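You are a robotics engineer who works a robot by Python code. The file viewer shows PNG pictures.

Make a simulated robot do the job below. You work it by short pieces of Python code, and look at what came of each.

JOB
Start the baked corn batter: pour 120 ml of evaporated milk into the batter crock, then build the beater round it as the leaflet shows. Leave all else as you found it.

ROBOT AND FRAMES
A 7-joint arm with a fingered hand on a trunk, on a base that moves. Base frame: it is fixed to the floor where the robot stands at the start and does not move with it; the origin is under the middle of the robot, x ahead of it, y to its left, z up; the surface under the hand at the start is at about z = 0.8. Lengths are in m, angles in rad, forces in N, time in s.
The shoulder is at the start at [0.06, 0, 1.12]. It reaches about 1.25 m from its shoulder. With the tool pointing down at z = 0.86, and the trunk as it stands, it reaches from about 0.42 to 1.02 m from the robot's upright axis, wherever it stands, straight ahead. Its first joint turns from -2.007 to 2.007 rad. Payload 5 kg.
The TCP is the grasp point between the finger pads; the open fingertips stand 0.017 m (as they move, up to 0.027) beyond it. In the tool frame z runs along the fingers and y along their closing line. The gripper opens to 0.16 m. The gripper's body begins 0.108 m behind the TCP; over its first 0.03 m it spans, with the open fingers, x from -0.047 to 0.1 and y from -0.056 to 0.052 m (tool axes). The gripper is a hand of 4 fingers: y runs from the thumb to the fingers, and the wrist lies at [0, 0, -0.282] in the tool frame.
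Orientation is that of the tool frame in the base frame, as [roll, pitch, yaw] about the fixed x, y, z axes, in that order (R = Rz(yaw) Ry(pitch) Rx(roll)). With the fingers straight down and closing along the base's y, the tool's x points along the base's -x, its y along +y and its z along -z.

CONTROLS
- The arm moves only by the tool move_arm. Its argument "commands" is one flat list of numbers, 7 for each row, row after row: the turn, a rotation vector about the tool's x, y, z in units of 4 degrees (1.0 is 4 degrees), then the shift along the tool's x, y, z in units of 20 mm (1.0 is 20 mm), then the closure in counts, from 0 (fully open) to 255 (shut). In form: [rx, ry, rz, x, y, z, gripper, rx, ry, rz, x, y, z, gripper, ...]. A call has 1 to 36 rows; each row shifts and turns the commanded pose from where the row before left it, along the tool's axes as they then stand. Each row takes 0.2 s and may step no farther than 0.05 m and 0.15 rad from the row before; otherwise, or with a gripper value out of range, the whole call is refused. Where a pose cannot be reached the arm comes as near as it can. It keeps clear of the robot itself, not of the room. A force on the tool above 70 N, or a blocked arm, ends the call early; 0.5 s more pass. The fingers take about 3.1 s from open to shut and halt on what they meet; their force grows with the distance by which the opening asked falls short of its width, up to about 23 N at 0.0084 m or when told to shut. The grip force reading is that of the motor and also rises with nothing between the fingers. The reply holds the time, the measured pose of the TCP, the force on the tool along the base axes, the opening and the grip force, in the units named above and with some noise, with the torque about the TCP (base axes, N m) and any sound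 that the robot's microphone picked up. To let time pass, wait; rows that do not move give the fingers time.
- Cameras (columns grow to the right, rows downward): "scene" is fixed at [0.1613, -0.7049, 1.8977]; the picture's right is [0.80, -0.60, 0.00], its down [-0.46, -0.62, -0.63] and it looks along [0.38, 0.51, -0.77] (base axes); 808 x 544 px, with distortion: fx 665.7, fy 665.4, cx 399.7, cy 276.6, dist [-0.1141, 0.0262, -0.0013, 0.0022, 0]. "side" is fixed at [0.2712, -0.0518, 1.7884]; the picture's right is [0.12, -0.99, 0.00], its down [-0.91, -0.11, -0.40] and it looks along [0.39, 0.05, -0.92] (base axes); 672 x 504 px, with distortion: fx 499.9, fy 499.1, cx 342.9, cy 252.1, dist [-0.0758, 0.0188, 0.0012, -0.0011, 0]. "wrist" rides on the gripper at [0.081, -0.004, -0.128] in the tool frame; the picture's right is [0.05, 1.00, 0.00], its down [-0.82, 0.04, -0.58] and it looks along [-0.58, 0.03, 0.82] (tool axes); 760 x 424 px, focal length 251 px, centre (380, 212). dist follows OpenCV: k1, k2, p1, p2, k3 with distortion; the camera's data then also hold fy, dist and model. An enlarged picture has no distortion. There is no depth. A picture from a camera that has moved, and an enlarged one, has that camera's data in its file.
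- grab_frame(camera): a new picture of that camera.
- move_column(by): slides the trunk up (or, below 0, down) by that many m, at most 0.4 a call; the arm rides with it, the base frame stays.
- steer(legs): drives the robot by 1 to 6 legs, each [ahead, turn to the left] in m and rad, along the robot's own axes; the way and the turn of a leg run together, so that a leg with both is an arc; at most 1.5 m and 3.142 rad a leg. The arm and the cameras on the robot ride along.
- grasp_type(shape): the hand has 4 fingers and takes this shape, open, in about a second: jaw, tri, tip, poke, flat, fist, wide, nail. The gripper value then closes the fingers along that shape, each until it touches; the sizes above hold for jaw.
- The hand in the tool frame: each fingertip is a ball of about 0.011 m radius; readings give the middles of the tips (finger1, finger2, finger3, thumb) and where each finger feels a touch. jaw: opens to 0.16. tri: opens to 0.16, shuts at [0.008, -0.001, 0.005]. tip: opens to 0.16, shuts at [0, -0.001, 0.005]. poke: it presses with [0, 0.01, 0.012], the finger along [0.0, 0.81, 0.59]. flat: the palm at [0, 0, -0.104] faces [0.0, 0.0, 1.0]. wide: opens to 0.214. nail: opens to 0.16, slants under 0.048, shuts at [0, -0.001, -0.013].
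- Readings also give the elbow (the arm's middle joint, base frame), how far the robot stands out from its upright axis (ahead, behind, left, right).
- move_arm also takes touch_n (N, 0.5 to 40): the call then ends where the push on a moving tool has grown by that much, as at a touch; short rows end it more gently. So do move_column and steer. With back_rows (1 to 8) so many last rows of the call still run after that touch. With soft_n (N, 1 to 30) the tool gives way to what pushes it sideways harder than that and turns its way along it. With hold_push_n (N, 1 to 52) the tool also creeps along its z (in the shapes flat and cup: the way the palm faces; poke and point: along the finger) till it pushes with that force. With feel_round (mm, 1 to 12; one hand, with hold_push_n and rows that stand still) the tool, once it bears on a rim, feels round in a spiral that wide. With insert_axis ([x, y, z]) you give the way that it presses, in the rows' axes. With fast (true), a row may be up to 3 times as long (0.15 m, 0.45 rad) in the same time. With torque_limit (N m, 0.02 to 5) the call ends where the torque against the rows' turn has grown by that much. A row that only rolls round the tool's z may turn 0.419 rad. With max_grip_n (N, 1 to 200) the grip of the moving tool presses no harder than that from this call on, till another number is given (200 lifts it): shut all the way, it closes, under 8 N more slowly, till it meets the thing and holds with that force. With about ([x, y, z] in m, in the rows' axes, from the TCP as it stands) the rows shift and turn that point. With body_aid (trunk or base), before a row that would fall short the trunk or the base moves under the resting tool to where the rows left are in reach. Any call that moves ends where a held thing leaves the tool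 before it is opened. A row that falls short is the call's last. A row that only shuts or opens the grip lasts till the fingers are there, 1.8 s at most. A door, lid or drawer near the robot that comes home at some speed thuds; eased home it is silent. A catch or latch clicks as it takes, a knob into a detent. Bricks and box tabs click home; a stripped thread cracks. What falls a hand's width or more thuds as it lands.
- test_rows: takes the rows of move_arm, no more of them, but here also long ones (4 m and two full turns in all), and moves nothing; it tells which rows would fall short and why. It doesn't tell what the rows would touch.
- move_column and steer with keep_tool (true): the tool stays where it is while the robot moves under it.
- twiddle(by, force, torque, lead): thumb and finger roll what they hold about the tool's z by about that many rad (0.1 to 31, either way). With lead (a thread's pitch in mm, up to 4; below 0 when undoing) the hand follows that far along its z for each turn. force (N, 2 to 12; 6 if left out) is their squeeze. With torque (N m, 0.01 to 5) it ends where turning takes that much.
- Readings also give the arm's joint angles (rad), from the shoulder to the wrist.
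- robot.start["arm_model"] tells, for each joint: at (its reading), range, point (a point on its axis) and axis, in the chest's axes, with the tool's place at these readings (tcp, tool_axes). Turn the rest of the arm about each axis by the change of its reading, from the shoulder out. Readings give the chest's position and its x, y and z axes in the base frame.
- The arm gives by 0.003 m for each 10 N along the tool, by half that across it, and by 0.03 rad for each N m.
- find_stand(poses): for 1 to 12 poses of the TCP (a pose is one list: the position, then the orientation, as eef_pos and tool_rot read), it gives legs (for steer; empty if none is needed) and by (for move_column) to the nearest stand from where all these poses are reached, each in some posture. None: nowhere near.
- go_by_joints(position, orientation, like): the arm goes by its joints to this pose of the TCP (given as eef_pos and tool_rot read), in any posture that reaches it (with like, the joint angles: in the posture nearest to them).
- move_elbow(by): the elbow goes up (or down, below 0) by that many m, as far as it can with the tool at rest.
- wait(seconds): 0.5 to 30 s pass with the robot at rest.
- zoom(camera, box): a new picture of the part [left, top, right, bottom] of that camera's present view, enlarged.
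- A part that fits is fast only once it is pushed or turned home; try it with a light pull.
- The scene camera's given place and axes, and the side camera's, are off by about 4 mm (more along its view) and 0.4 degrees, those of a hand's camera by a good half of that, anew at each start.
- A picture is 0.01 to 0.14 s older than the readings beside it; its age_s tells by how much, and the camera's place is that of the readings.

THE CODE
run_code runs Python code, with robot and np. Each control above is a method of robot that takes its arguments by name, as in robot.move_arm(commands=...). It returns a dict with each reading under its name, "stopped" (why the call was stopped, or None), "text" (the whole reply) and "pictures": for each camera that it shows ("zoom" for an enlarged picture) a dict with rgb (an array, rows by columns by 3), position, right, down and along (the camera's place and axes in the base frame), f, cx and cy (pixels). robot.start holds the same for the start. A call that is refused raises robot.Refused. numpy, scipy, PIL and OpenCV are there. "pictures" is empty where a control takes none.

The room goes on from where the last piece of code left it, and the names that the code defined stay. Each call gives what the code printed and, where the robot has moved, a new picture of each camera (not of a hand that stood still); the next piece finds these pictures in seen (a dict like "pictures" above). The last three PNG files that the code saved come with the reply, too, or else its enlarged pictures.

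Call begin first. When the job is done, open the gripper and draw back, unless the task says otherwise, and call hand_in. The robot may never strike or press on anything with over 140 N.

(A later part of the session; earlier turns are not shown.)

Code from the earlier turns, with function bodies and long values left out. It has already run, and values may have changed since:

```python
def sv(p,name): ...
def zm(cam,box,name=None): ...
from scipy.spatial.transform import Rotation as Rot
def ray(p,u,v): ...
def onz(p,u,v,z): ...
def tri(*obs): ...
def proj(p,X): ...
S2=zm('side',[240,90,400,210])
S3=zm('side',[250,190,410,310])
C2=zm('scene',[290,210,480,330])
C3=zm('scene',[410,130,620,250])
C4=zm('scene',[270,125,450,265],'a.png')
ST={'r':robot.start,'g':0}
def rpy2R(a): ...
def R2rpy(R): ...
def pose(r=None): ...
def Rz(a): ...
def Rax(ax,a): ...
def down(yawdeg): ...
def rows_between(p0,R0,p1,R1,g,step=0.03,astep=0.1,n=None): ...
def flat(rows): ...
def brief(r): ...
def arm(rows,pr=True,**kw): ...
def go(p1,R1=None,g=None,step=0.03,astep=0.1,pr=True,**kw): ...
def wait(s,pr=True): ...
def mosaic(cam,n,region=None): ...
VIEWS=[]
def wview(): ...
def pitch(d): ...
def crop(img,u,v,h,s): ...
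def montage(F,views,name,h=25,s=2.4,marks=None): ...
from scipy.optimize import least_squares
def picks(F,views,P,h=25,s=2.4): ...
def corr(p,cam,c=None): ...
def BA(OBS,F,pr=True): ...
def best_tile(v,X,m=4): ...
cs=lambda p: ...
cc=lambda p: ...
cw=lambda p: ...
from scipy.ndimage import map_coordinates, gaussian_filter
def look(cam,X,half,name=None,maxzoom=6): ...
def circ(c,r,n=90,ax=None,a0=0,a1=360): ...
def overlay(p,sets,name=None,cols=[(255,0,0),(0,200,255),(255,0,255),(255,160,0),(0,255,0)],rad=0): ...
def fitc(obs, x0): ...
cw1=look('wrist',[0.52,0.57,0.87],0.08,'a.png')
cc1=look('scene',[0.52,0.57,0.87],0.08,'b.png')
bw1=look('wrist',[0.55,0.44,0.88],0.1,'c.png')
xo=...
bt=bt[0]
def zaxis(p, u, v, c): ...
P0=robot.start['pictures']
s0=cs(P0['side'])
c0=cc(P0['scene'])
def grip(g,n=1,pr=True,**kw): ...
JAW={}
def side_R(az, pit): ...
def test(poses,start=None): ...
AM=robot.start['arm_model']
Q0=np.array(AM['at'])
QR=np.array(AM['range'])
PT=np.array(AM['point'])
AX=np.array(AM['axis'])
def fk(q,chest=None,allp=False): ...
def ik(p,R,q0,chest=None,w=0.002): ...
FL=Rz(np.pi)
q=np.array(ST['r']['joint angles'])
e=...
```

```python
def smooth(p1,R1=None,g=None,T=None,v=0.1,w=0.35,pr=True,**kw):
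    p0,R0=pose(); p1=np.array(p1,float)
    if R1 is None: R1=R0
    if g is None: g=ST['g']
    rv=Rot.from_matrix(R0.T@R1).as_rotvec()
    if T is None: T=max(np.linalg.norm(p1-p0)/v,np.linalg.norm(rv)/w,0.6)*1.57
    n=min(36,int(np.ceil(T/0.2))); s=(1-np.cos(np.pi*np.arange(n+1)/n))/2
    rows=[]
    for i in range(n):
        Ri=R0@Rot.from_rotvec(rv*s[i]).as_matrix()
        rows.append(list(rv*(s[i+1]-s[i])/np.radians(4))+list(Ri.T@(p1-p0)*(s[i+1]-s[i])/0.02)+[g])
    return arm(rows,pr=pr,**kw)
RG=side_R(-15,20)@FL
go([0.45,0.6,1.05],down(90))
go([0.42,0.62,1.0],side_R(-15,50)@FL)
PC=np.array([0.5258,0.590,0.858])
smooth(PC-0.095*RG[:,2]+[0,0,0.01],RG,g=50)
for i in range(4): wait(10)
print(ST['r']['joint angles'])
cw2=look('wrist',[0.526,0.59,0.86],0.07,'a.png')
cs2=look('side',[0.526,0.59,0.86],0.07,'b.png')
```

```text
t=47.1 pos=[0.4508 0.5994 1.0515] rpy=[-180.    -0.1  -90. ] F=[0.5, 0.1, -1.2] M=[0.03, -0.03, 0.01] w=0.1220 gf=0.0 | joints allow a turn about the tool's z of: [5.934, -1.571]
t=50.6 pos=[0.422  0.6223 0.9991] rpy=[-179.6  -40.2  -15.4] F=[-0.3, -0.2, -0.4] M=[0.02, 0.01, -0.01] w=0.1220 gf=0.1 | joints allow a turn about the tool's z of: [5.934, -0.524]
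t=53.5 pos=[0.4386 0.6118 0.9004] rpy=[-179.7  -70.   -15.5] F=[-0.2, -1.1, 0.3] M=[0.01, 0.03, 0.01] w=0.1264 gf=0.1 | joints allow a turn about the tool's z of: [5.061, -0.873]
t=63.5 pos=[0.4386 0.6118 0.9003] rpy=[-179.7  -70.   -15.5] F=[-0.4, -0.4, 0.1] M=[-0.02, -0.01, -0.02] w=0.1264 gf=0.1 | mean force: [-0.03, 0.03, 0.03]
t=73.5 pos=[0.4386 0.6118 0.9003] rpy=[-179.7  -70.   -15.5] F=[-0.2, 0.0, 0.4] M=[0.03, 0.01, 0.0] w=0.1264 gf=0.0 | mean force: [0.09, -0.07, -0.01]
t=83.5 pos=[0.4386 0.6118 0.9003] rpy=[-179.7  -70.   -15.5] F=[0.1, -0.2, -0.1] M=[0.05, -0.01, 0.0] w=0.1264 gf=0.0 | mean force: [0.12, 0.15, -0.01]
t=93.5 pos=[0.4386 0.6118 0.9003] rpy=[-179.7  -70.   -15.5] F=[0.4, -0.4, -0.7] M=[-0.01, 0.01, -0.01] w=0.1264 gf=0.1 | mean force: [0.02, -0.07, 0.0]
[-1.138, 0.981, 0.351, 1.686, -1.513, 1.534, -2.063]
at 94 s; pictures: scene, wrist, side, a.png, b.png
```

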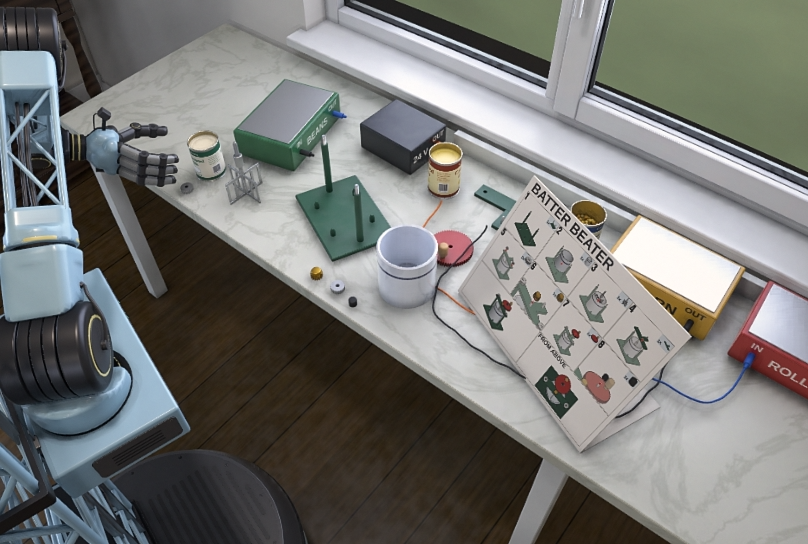

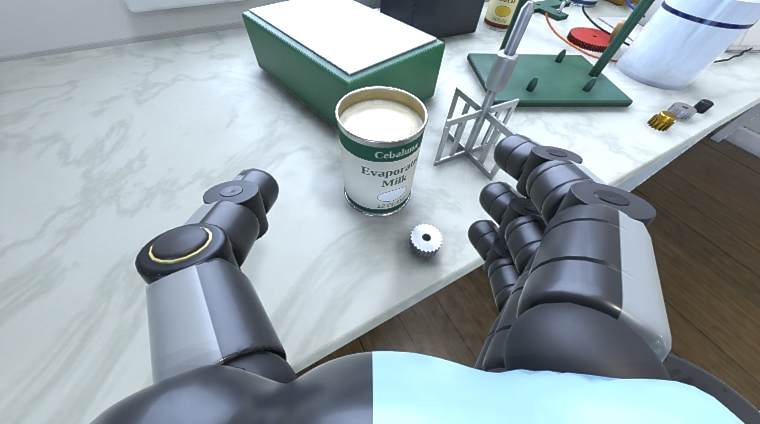

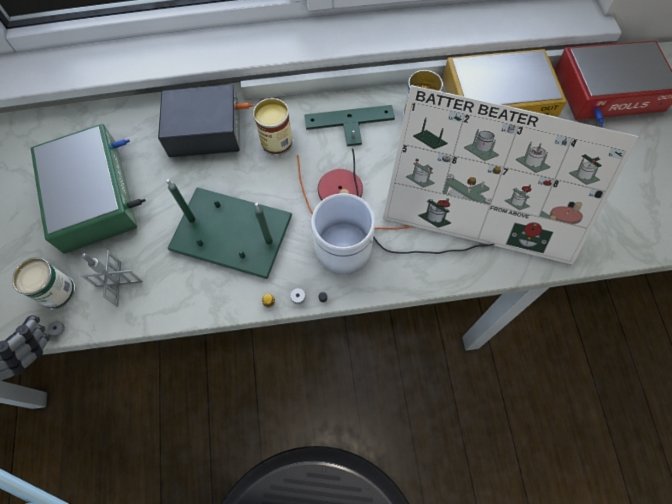

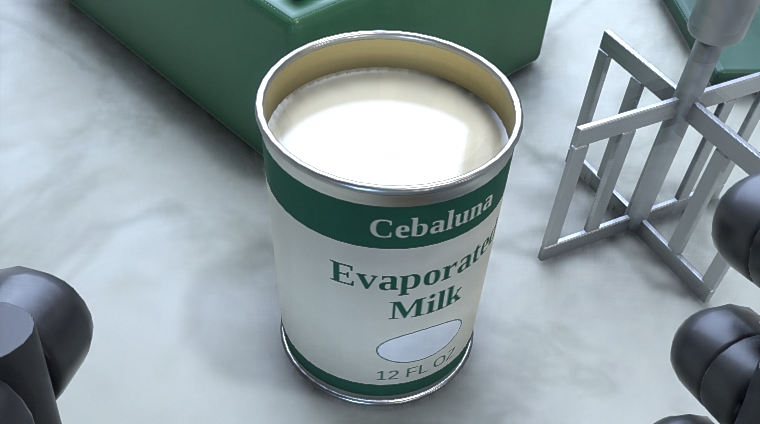

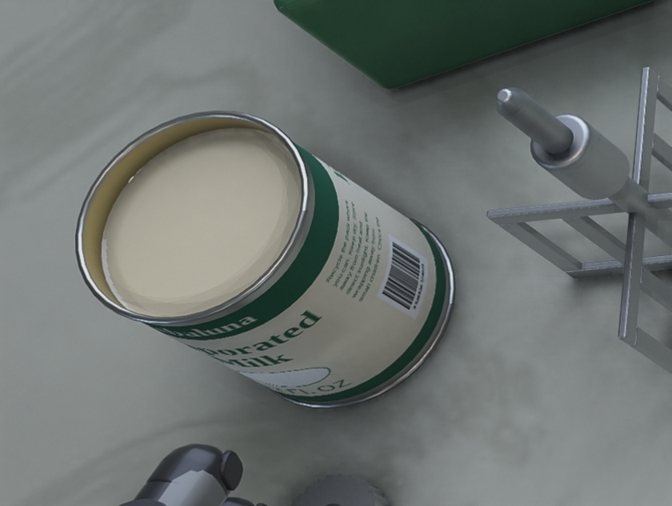

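```python
def edgepts(p,c,r,k=5,n=90,ax=None,a0=0,a1=360,thr=3,chan=None,sign=0,sig=1.0):
    P=circ(c,r,n,ax,a0,a1); P2=np.array(c)+(P-np.array(c))*1.01
    uv=proj(p,P); t=np.gradient(uv,axis=0); nn=np.stack([t[:,1],-t[:,0]],1); nn/=np.linalg.norm(nn,axis=1)[:,None]
    nn*=np.sign(((proj(p,P2)-uv)*nn).sum(1))[:,None]
    im=p['rgb'].astype(float)
    ims=[gaussian_filter(im[...,i],sig) for i in range(3)] if chan is None else [gaussian_filter(im@np.array(chan,float),sig)]
    s=np.arange(-k,k+.01,0.25); out=[]; H,W=im.shape[:2]
    for a,b in zip(uv,nn):
        pts=a+s[:,None]*b
        if pts[:,0].min()<1 or pts[:,1].min()<1 or pts[:,0].max()>W-2 or pts[:,1].max()>H-2: continue
        g=np.array([np.gradient(map_coordinates(m,[pts[:,1],pts[:,0]],order=1),0.25) for m in ims])
        g=np.sqrt((g**2).mean(0)) if sign==0 else sign*g.mean(0)
        g=gaussian_filter(g,1.5); i=np.argmax(g)
        if g[i]>thr and 0<i<len(s)-1: out.append(pts[i])
    return out
def fitc2(obs,x0,fix={}):
    free=[i for i in range(4) if i not in fix]
    def full(y):
        x=np.array(x0,float); x[free]=y
        for i,v in fix.items(): x[i]=v
        return x
    def res(y):
        x=full(y); r=[]
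        for p,pts in obs:
            for u,v in pts:
                P=onz(p,u,v,x[2]); r.append(np.hypot(P[0]-x[0],P[1]-x[1])-x[3])
        return np.array(r)
    s=least_squares(res,np.array(x0,float)[free],x_scale=0.001,loss='cauchy',f_scale=0.0002); return full(s.x),round(float(np.median(np.abs(s.fun))),5)
def autoc(pics,x0,ks=(6,4),fix={},**kw):
    x=np.array(x0,float)
    for k in ks:
        obs=[(p,edgepts(p,x[:3],x[3],k,**kw)) for p in pics]; x,e=fitc2(obs,x,fix)
    return x,e,[len(o[1]) for o in obs]
print('rim',fitc([(cw2,[(255,110),(523,110),(390,30),(390,196)]),(cs2,[(76,243),(220,111),(307,190),(165,326),(130,145),(270,270)]),(cw1,[(294,300),(504,295),(400,216),(390,382)]),(cc1,[(293,205),(481,185),(400,136),(370,256)])],[0.52,0.57,0.9,0.037]))
print('rim inner',fitc([(cw2,[(263,110),(515,110),(390,38),(390,184)]),(cs2,[(83,243),(220,118),(299,190),(165,318)]),(cw1,[(300,300),(498,295),(400,223),(390,376)])],[0.52,0.57,0.9,0.037]))
print('milk',fitc([(cw2,[(380,68),(310,82),(460,87),(280,108),(500,122)]),(cs2,[(103,240),(140,172),(220,127),(120,300)]),(cw1,[(390,359),(340,349),(450,339),(480,310)]),(cc1,[(400,159),(340,176),(450,167),(312,203)])],[0.52,0.57,0.89,0.036]))
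b=best_tile(VIEWS[5],[0.7,0,0.81]); t5=cw(b[1]); sv(t5,'a.png')
b=best_tile(VIEWS[4],[0.7,0,0.81]); t4=cw(b[1]); sv(t4,'b.png')
```

```text
rim (array([0.5256, 0.5882, 0.8996, 0.0383]), np.float64(0.0009762001213908731))
rim inner (array([0.5253, 0.5885, 0.9   , 0.0354]), np.float64(0.0006068414706481738))
milk (array([0.5262, 0.5884, 0.8889, 0.0356]), np.float64(0.0004468700239775181))
at 94 s; pictures: a.png, b.png
```

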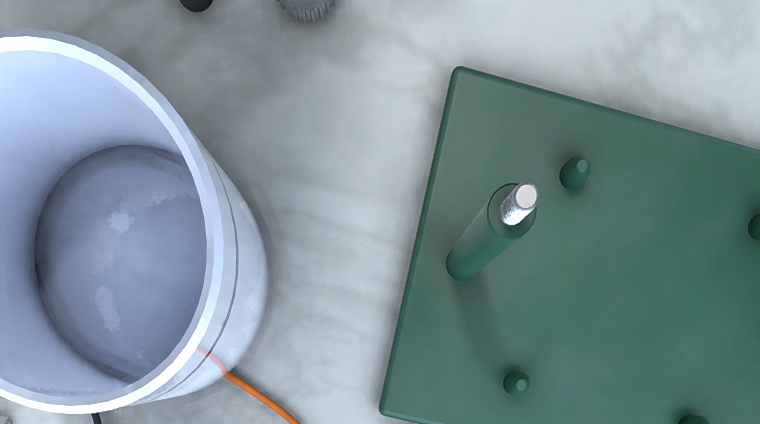

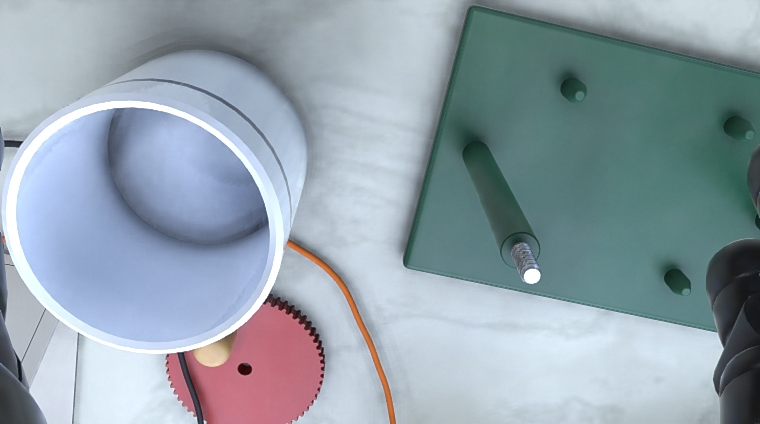

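```python
for p in (cw2,cs2,cw1,cc1):
    print('rim',autoc([p],[0.5256,0.5885,0.8995,0.038],fix={2:0.8995},ks=(6,3)))
print('crock floor',fitc([(t5,[(35,250),(130,144),(62,168),(60,330),(115,377)]),(t4,[(108,145),(130,208),(205,245),(255,230)])],[0.7,0,0.81,0.055]))
print('crock in',autoc([t5,t4,cs(S3),cc(C2)],[0.7008,0.0005,0.9233,0.055],ks=(3,2)))
print('crock out',autoc([t5,t4,cs(S3),cc(C2)],[0.7008,0.0005,0.9233,0.0608],ks=(3,2)))
overlay(cw2,[circ([0.5256,0.5885,0.8995],0.038),circ([0.5256,0.5885,0.8889],0.0356),circ([0.5256,0.5885,0.8015],0.038)],'a.png')
overlay(t5,[circ([0.7008,0.0005,0.9233],0.055),circ([0.7008,0.0005,0.808],0.055),circ([0.7008,0.0005,0.801],0.0608)],'b.png')
```

```text
rim (array([0.5281, 0.5883, 0.8995, 0.0379]), 0.0001, [90])
rim (array([0.5265, 0.5881, 0.8995, 0.0375]), 0.00012, [70])
rim (array([0.526 , 0.589 , 0.8995, 0.0376]), 0.00019, [68])
rim (array([0.5258, 0.5882, 0.8995, 0.0382]), 0.0003, [68])
crock floor (array([ 0.7003, -0.0001,  0.8097,  0.0537]), np.float64(0.0009072252532666252))
crock in (array([0.7007, 0.0006, 0.9237, 0.055 ]), 0.00013, [52, 31, 90, 90])
crock out (array([0.7007, 0.0007, 0.9236, 0.0611]), 0.00012, [52, 32, 88, 90])
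at 94 s; pictures: a.png, b.png
```

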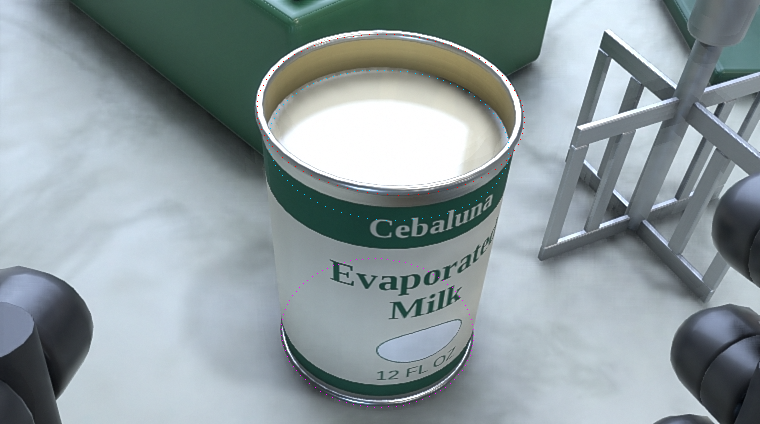

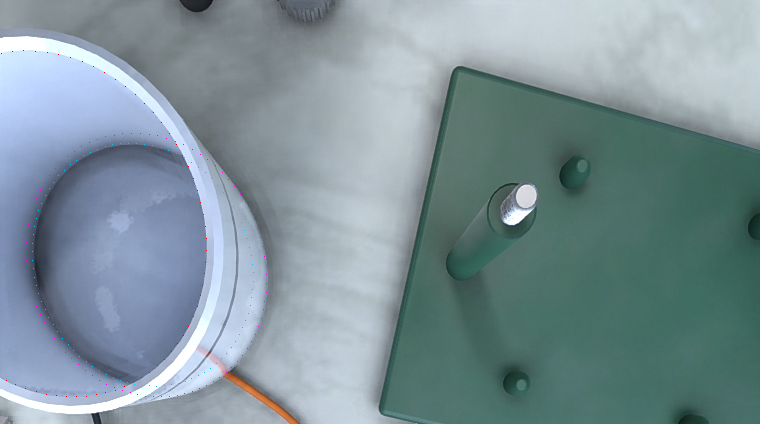

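```python
PC=np.array([0.526,0.5885,0.858])
RG=side_R(-15,20)@FL
PG=PC-0.002*RG[:,2]
smooth(PG,RG,g=60,v=0.05)
r=wait(0.6); p,R=pose(); print('can in tool',R.T@(PC-p), 'axis',R.T@[0,0,1])
look('scene',PC,0.1,'a.png');
```

```text
t=97.3 pos=[0.5246 0.5889 0.859 ] rpy=[179.9 -70.  -14.9] F=[0.2, 0.0, -0.8] M=[0.0, 0.02, 0.01] w=0.1218 gf=0.2 | joints allow a turn about the tool's z of: [5.061, -0.873]
t=97.9 pos=[0.5247 0.5892 0.8586] rpy=[179.9 -70.  -14.9] F=[0.1, 0.9, -0.9] M=[-0.02, -0.01, 0.0] w=0.1218 gf=0.1 | mean force: [-0.17, 0.1, -0.06]
can in tool [-0.0001  0.0003  0.0016] axis [ 0.9398  0.0005 -0.3418]
at 98 s; pictures: scene, wrist, side, a.png
```

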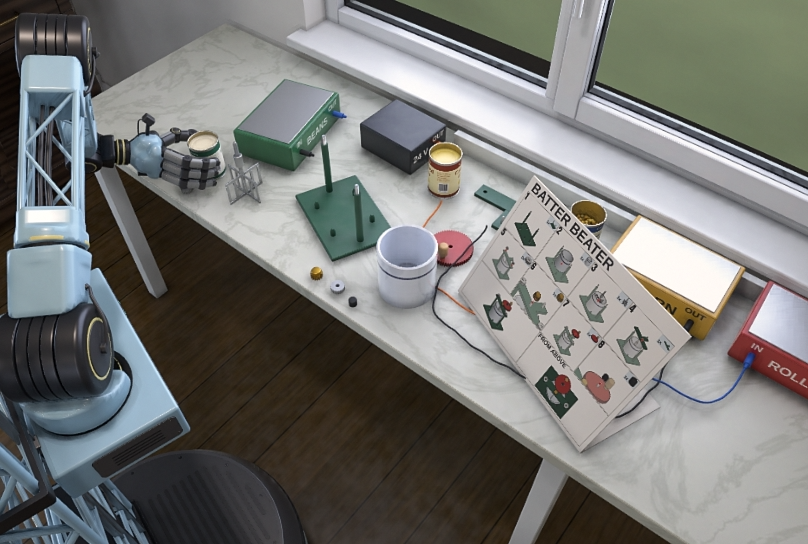

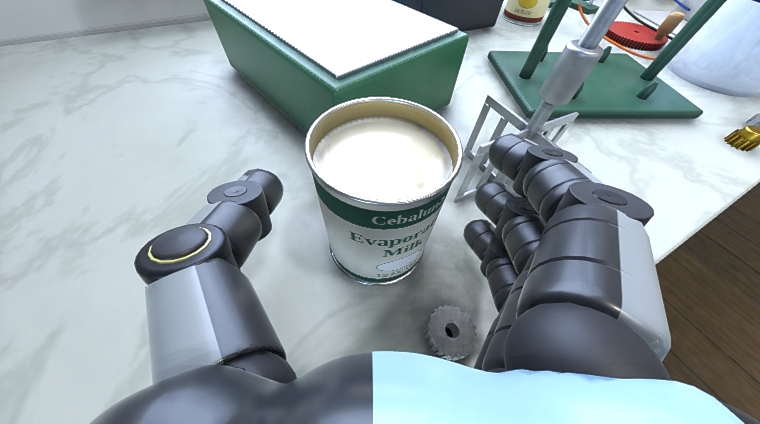

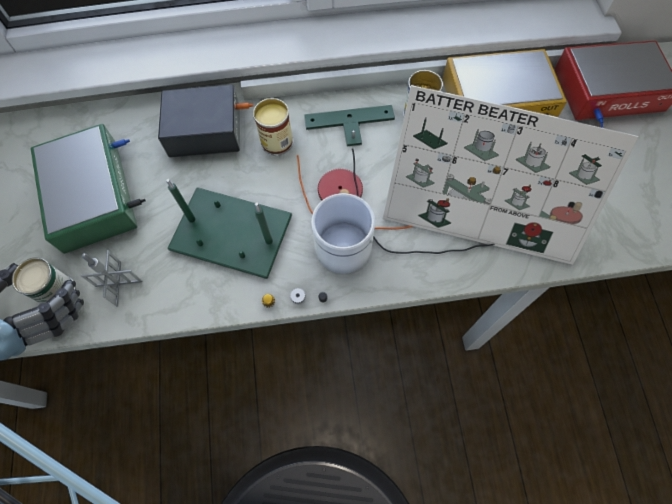

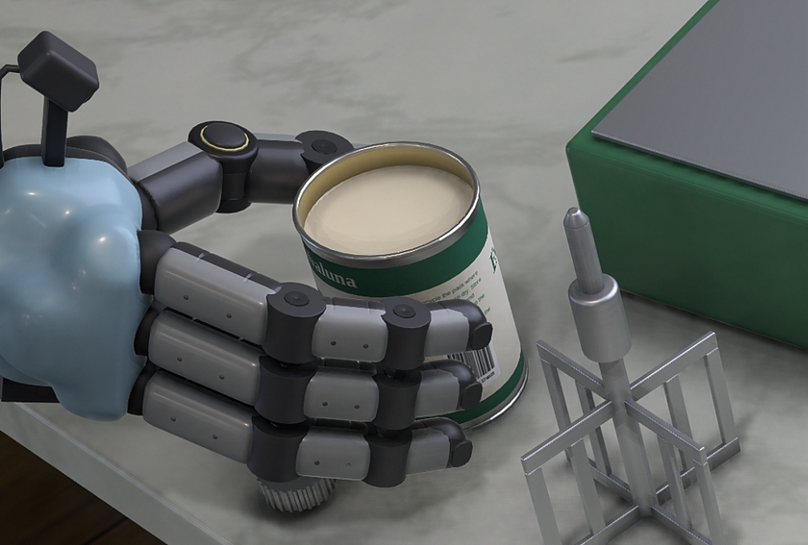

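```python
def weigh(n=8,s=2.0):
    F=[]
    for i in range(n):
        r=wait(s,False); F.append(r['mean force'])
    F=np.array(F); return F.mean(0),F.std(0)/np.sqrt(n)
W0=weigh(16); print('empty',W0)
lv0=look('wrist',[0.526,0.5885,0.895],0.04)
r=arm([[0,0,0,0,0,0,g] for g in (100,120,128,134,140,146,152,160,170,180)]+[[0,0,0,0,0,0,180]]*3)
print(r['fingertips'])
PGm,RGm=pose()
r=smooth(PGm+[0,0,0.02],None,v=0.02)
W1=weigh(16); print('full',W1); print(brief(ST['r']))
lv1=look('wrist',[0.526,0.5885,0.915],0.04,'a.png')
look('scene',PC,0.1,'b.png');
```

```text
empty (array([0.0538, 0.0231, 0.0094]), array([0.0174, 0.0261, 0.0211]))
t=134.8 pos=[0.5235 0.5892 0.8581] rpy=[179.9 -70.  -14.8] F=[1.1, 0.0, -0.1] M=[0.0, 0.03, 0.02] w=0.0669 gf=23.6 | mean force: [0.35, 0.34, -0.12] | touch: [[0.0299, 0.0349, 0.0043], [-0.001, 0.036, 0.0053], [-0.0303, 0.0374, 0.0088], [0.0, -0.0357, 0.0039]] | joints allow a turn about the tool's z of: [5.061, -0.873]
[[0.0302, 0.043, 0.006], [0.0002, 0.045, 0.006], [-0.0303, 0.0443, 0.0062], [0.0003, -0.0455, 0.0044]]
t=136.9 pos=[0.5244 0.5892 0.8788] rpy=[179.7 -69.8 -14.7] F=[-0.7, -0.2, -3.4] M=[-0.02, 0.01, 0.0] w=0.0664 gf=22.9 | touch: [[0.0293, 0.0368, 0.0031], [-0.0002, 0.0372, 0.0048], [-0.03, 0.0358, 0.0086], [-0.0002, -0.0359, 0.005]] | joints allow a turn about the tool's z of: [5.061, -0.873]
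full (array([ 0.0819, -0.0356, -4.1594]), array([0.014 , 0.0245, 0.025 ]))
t=168.9 pos=[0.5244 0.5892 0.8787] rpy=[179.7 -69.8 -14.7] F=[-0.2, -0.8, -4.1] M=[0.01, 0.02, 0.01] w=0.0664 gf=23.1 | mean force: [0.2, 0.0, -4.08] | touch: [[0.0292, 0.0361, 0.0024], [-0.0007, 0.0368, 0.0044], [-0.0292, 0.0355, 0.0085], [0.0001, -0.0359, 0.0051]]
at 169 s; pictures: scene, wrist, side, a.png, b.png
```

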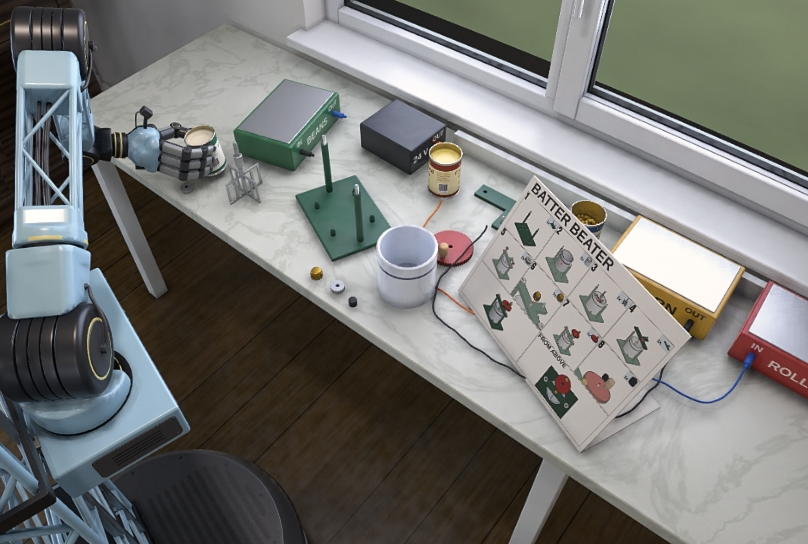

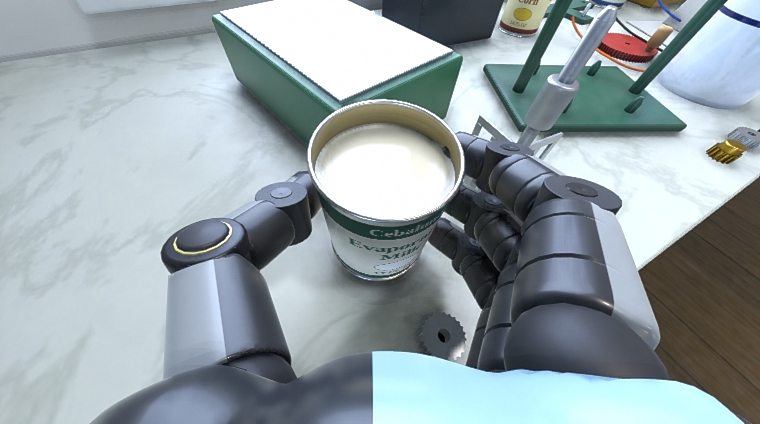

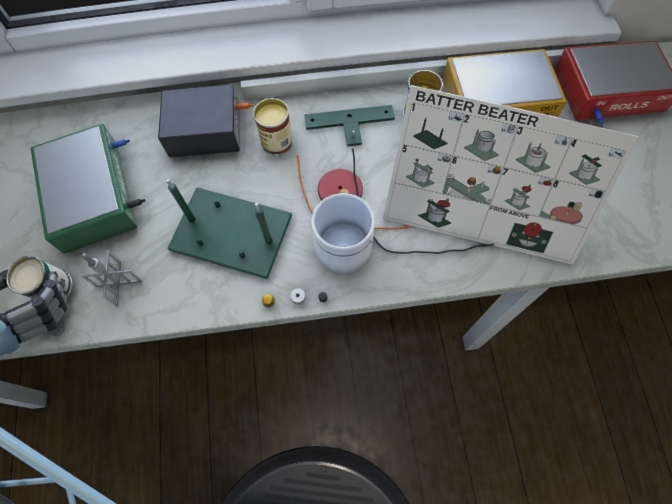

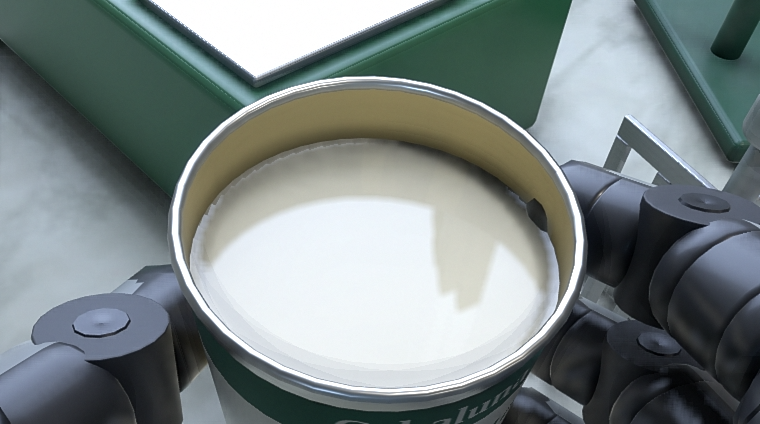

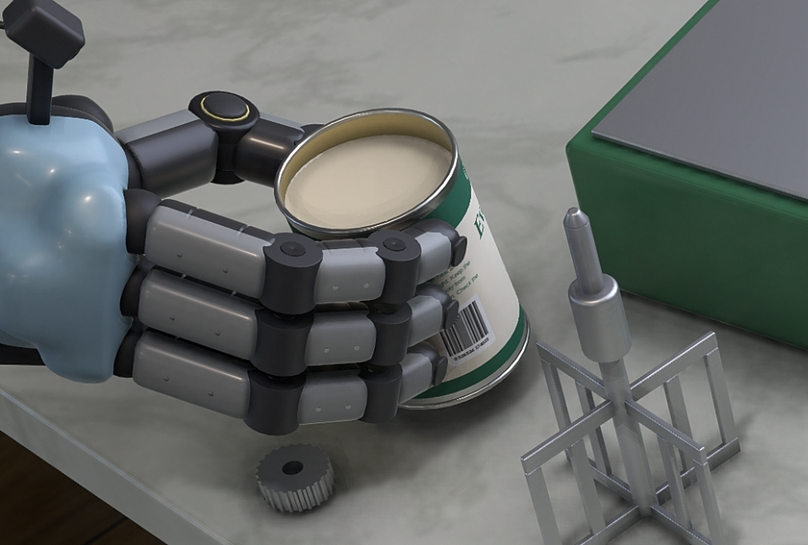

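```python
def fit_tilted(pics,c0,ax0,r0,ks=(12,8,4,3),fixr=True,**kw):
    c=np.array(c0,float); ax=np.array(ax0,float); r=r0
    for k in ks:
        obs=[(p,edgepts(p,c,r,k,ax=ax,**kw)) for p in pics]
        c,ax,r,e=fit_t(obs,c,ax,r,fixr)
    return c,ax,r,e
def fit_t(obs,c,ax,r,fixr=True):
    ax=np.array(ax,float)/np.linalg.norm(ax); e1=np.cross(ax,[0,1,0]); e1/=np.linalg.norm(e1); e2=np.cross(ax,e1)
    rays=[ray(p,u,v) for p,pts in obs for u,v in pts]; O=np.array([a for a,b in rays]); D=np.array([b for a,b in rays])
    def res(x):
        a=ax+x[3]*e1+x[4]*e2; a/=np.linalg.norm(a); t=((x[:3]-O)@a)/(D@a); P=O+t[:,None]*D
        return np.linalg.norm(P-x[:3],axis=1)-(r if fixr else x[5])
    s=least_squares(res,list(c)+[0,0]+([] if fixr else [r]),x_scale=0.001,loss='soft_l1',f_scale=0.0002); x=s.x
    a=ax+x[3]*e1+x[4]*e2; return x[:3],a/np.linalg.norm(a),(r if fixr else x[5]),float(np.median(np.abs(s.fun)))
sc=look('scene',PC,0.1); p,R=pose()
c,ax,r_,e=fit_t([(lv1,[(168,225),(588,235),(375,76),(385,410),(250,105),(500,110),(225,350),(540,355)]),(sc,[(274,180),(459,150),(390,108),(340,240),(310,132),(420,215)])],[0.52,0.59,0.92],[0,0,1],0.0382)
c,ax,r_,e=fit_tilted([lv1,sc],c,ax,0.0382,ks=(3,2))
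print(c,ax,e,'tilt',np.degrees(np.arccos(ax[2])),'in tool',R.T@(c-p),R.T@ax)
overlay(sc,[circ(c,0.0382,ax=ax),circ(c-0.098*ax,0.0382,ax=ax)],'a.png')
wait(2)
lv2=look('wrist',[0.526,0.5885,0.915],0.04,'b.png')
print(fit_tilted([lv1],c,ax,0.0382,ks=(3,2)),fit_tilted([lv2],c,ax,0.0382,ks=(3,2)))
```

```text
[0.5213 0.5876 0.9163] [-0.1635 -0.0215  0.9863] 0.00019377203979140806 tilt 9.492767792533362 in tool [ 0.0344  0.0024 -0.0154] [ 0.8733  0.0644 -0.483 ]
t=170.9 pos=[0.5244 0.5892 0.8787] rpy=[179.7 -69.8 -14.7] F=[0.1, -0.5, -4.1] M=[0.02, 0.01, 0.01] w=0.0664 gf=22.7 | mean force: [0.06, 0.15, -4.44] | touch: [[0.0284, 0.0369, 0.003], [-0.0003, 0.0369, 0.0044], [-0.029, 0.0363, 0.0084], [0.0004, -0.0361, 0.0051]]
(array([0.5216, 0.5877, 0.9161]), array([-0.1657, -0.0112,  0.9861]), 0.0382, 0.00012125064083046838) (array([0.5217, 0.5876, 0.916 ]), array([-0.1673, -0.0105,  0.9858]), 0.0382, 0.000134749631987105)
at 171 s; pictures: scene, wrist, side, a.png, b.png
```

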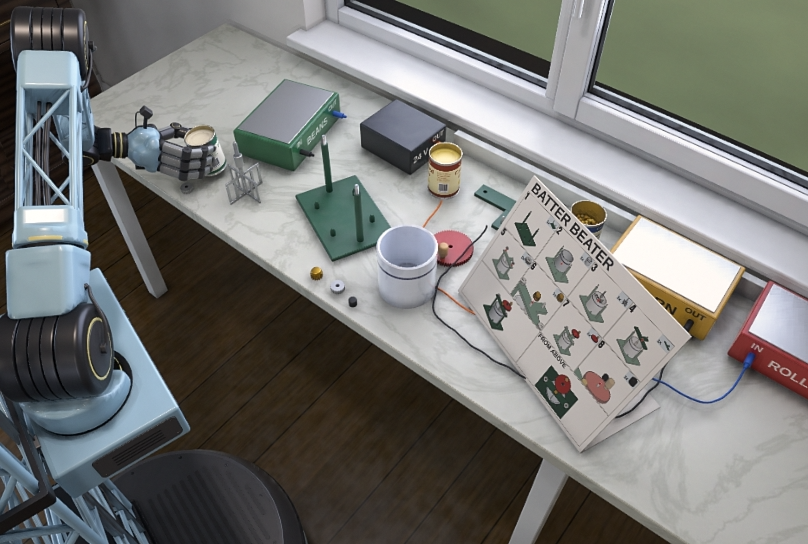

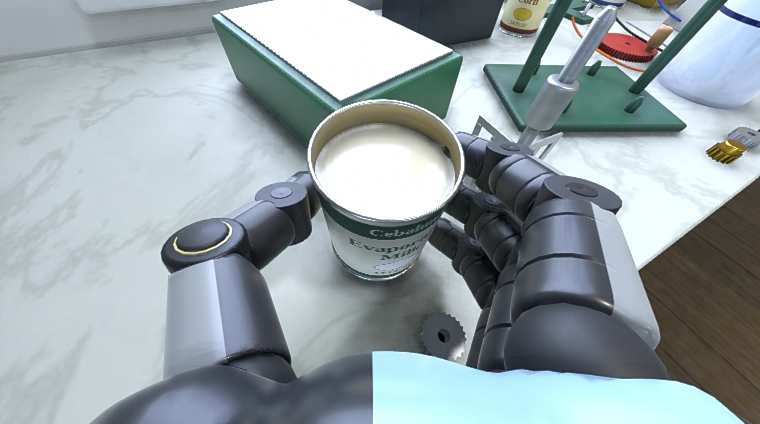

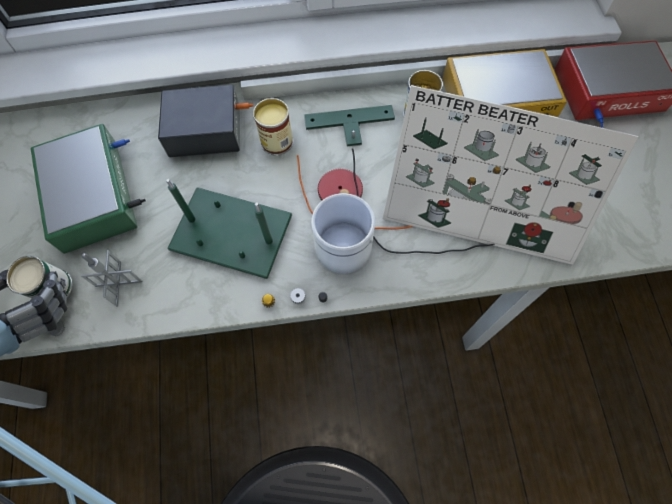

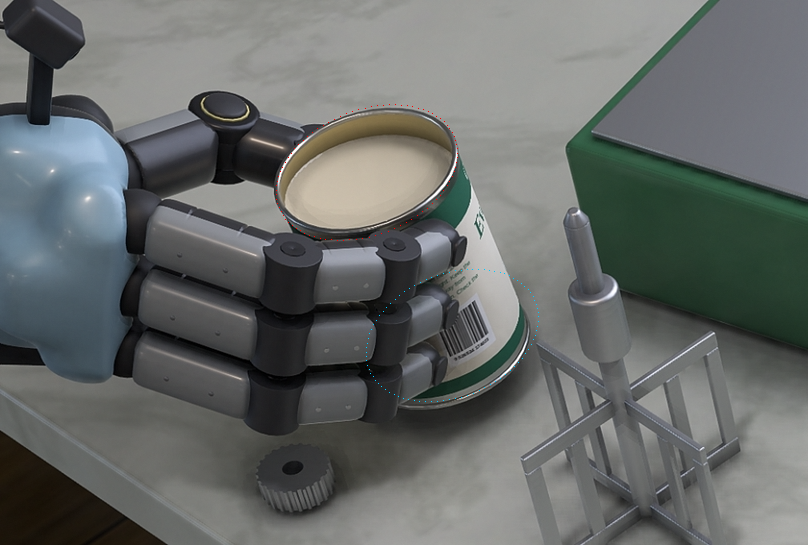

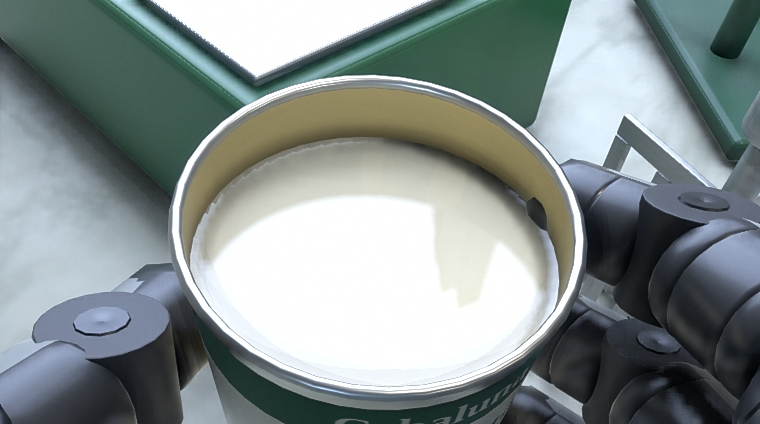

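```python
def fitcyl(top,bot,c,ax,r=0.038,h=0.097):
    def rr(obs):
        rays=[ray(p,u,v) for p,pts in obs for u,v in pts]; return np.array([a for a,b in rays]),np.array([b for a,b in rays])
    T=rr(top); B=rr(bot)
    def res(x):
        a=np.array([x[3],x[4],1]); a/=np.linalg.norm(a); out=[]
        for (O,D),cc_ in ((T,x[:3]),(B,x[:3]-h*a)):
            t=((cc_-O)@a)/(D@a); out.append(np.linalg.norm(O+t[:,None]*D-cc_,axis=1)-r)
        return np.concatenate(out)
    s=least_squares(res,list(c)+[ax[0],ax[1]],x_scale=0.001); a=np.array([s.x[3],s.x[4],1]); return s.x[:3],a/np.linalg.norm(a),np.sqrt((s.fun**2).mean())
full=corr(robot.grab_frame(camera='wrist')['pictures']['wrist'],'wrist')
c,ax,e=fitcyl([(sc,[(274,180),(459,150),(390,108),(340,240),(310,132),(420,215)]),(lv2,[(168,225),(588,235),(375,75),(385,409)])],[(sc,[(529,340),(500,382),(460,402),(420,410)]),(full,[(376,281),(350,274),(405,272)])],c,ax)
print(c,ax,e,np.degrees(np.arccos(ax[2])))
overlay(sc,[circ(c,0.038,ax=ax),circ(c-0.097*ax,0.038,ax=ax)],'a.png')
p,R=pose()
Rfix=Rax(np.cross(ax,[0,0,1]),np.arccos(ax[2]))
mid=c-0.049*ax
tgt=np.array([0.526,0.5885,0.801+0.049+0.006])
smooth(tgt+Rfix@(p-mid),Rfix@R,v=0.02,w=0.15)
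p,R=pose()
r=go(p+[0,0,-0.014],None,step=0.002,touch_n=3.5)
wait(0.6)
look('scene',PC,0.1,'b.png');
```

```text
[0.5213 0.5873 0.9158] [-0.1174 -0.0057  0.9931] 0.0015116297050123907 6.747272452517196
t=172.4 pos=[0.5244 0.5913 0.8685] rpy=[175.2 -63.5 -10.6] F=[0.0, 0.8, -3.9] M=[-0.01, 0.01, -0.02] w=0.0664 gf=22.8 | touch: [[0.0284, 0.0354, 0.0021], [-0.0006, 0.0374, 0.0052], [-0.029, 0.0367, 0.0082], [0.0002, -0.0368, 0.0047]] | joints allow a turn about the tool's z of: [5.061, -0.698]
t=174.0 pos=[0.5246 0.591  0.8609] rpy=[175.6 -63.6 -10.8] F=[0.3, -0.2, -0.9] M=[0.07, 0.02, -0.03] w=0.0663 gf=23.2 STOP:stopped in row 5: the force on the tool changed by as much as was asked; the commanded pose now lies on the row's line, as far along as the tool got | touch: [[0.0298, 0.0359, 0.0031], [0.0001, 0.0368, 0.0048], [-0.0292, 0.0364, 0.008], [0.0001, -0.0363, 0.0052]] | joints allow a turn about the tool's z of: [5.061, -0.698] | stopped in row 5: the force on the tool changed by as much as was asked; the commanded pose now lies on the row's line, as far along as the tool got
t=174.7 pos=[0.5243 0.5908 0.8609] rpy=[175.6 -63.6 -10.8] F=[0.3, 0.4, -2.4] M=[0.11, -0.03, -0.01] w=0.0664 gf=23.1 | mean force: [0.17, 0.44, -2.22] | touch: [[0.0293, 0.0365, 0.0032], [-0.0001, 0.0368, 0.005], [-0.0286, 0.0362, 0.0076], [0.0004, -0.0359, 0.005]]
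at 175 s; pictures: scene, wrist, side, a.png, b.png
```

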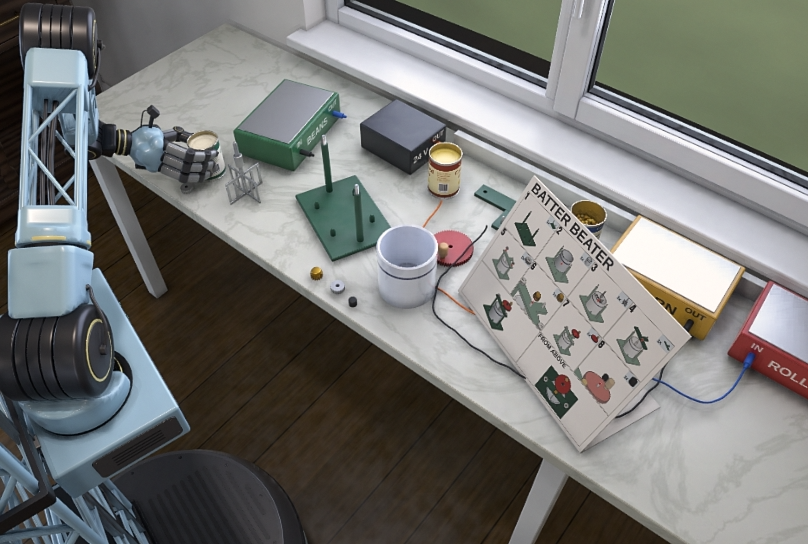

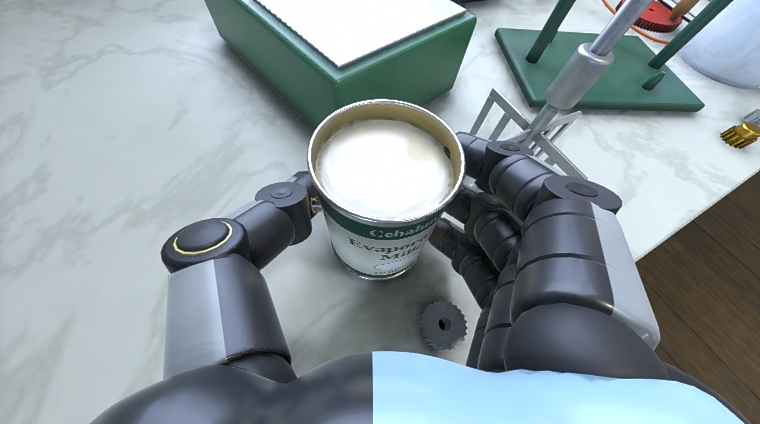

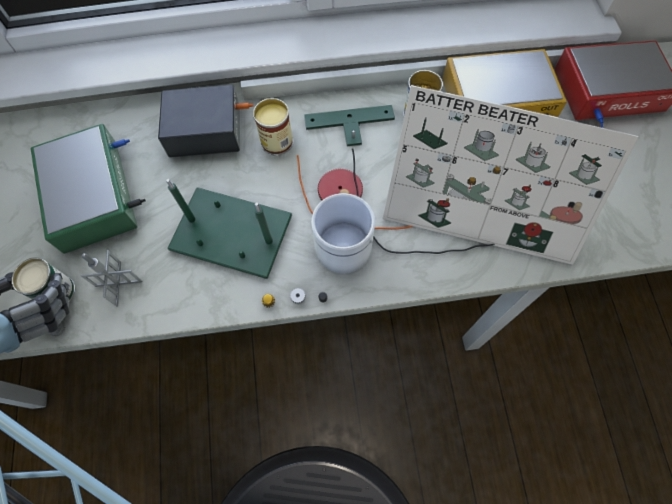

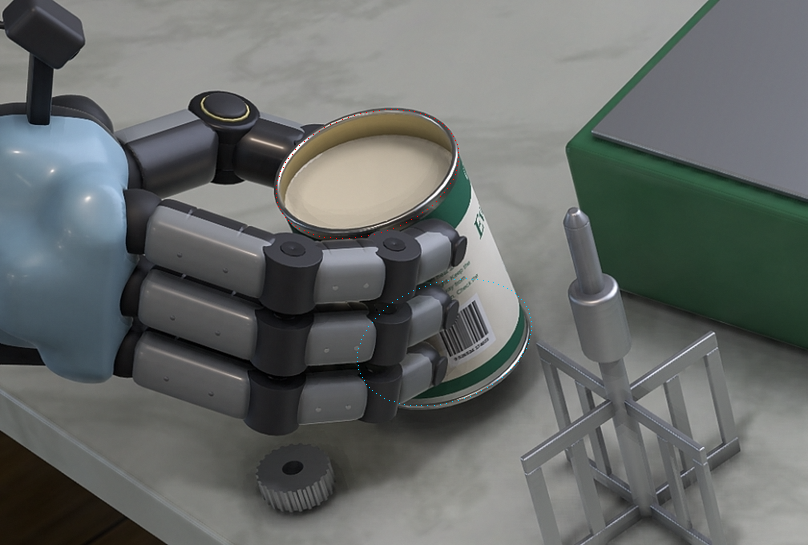

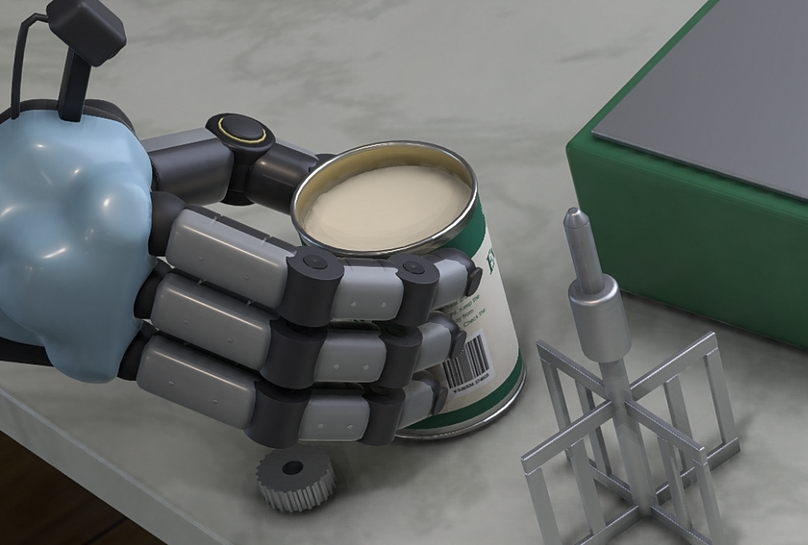

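```python
def brief(r):
    s='t=%.1f pos=%s rpy=%s F=%s M=%s w=%.4f gf=%.1f'%(r['time'],np.array(r['eef_pos']),np.degrees(r['tool_rot']).round(1),r['wrist_force'],r['moment'],r['gripper_width'],r['gripper_force'])
    if r['stopped']: s+=' STOP:'+str(r['stopped'])[:110]
    known={'stopped','text','time','eef_pos','tool_rot','wrist_force','moment','gripper_width','gripper_force','shape','fingertips','joint angles','elbow','trunk travel left (down, up)','robot x, y, heading','stands out','chest position','chest axes','pictures',"joints allow a turn about the tool's z of"}
    for k in r:
        if k not in known and not k.startswith('stopped in'): s+=' | %s: %s'%(k,r[k])
    return s
def rel(d,g=None,**kw):
    p,R=pose(); return go(p+np.array(d),R,g,**kw)
rel([0,0,-0.001])
arm([[0,0,0,0,0,0,g] for g in (160,155,150,145,140,135,130,120,100,80)])
wait(2)
sc=look('scene',PC,0.1); lw=look('wrist',[0.526,0.5885,0.895],0.04)
x,e,n=autoc([sc,lw],[0.526,0.5885,0.8995,0.038],ks=(12,6,3)); print(x,e,n)
RG=side_R(-15,4)@FL
PC=np.array([x[0],x[1],0.860])
smooth(PC-0.004*RG[:,2],RG,g=80,v=0.03,w=0.2)
r=wait(0.6); p,R=pose(); print('can in tool',R.T@(PC-p), 'axis',R.T@[0,0,1])
look('scene',PC,0.1,'b.png');
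```

```text
t=175.2 pos=[0.5243 0.5906 0.8608] rpy=[175.7 -63.6 -11. ] F=[0.4, 0.8, -0.8] M=[0.16, -0.05, -0.02] w=0.0664 gf=23.4 | touch: [[0.0293, 0.0354, 0.0034], [0.0001, 0.0371, 0.0048], [-0.0291, 0.0364, 0.0081], [0.0003, -0.0361, 0.0057]]
t=183.2 pos=[0.5243 0.5903 0.8612] rpy=[174.8 -63.4 -10.1] F=[0.9, 0.2, 0.0] M=[-0.01, 0.0, -0.04] w=0.1049 gf=0.2 | mean force: [-0.07, -0.11, 0.0]
t=185.2 pos=[0.5243 0.5903 0.8612] rpy=[174.8 -63.4 -10.1] F=[0.0, 0.0, -0.1] M=[0.0, -0.01, 0.0] w=0.1049 gf=0.0 | mean force: [-0.06, 0.03, -0.05]
[0.5275 0.5875 0.8996 0.0377] 0.00015 [57, 90]
t=188.9 pos=[0.5221 0.5888 0.8603] rpy=[-179.8  -86.   -15.2] F=[-0.4, 0.2, -0.4] M=[0.0, 0.03, 0.0] w=0.1049 gf=0.1
t=189.5 pos=[0.5222 0.5887 0.8601] rpy=[180.  -85.9 -14.9] F=[0.2, 0.6, 0.3] M=[0.01, 0.05, 0.01] w=0.1049 gf=0.1 | mean force: [0.23, 0.04, -0.03]
can in tool [ 0.0003 -0.0002  0.0055] axis [ 0.9974  0.     -0.0717]
at 189 s; pictures: scene, wrist, side, b.png
```

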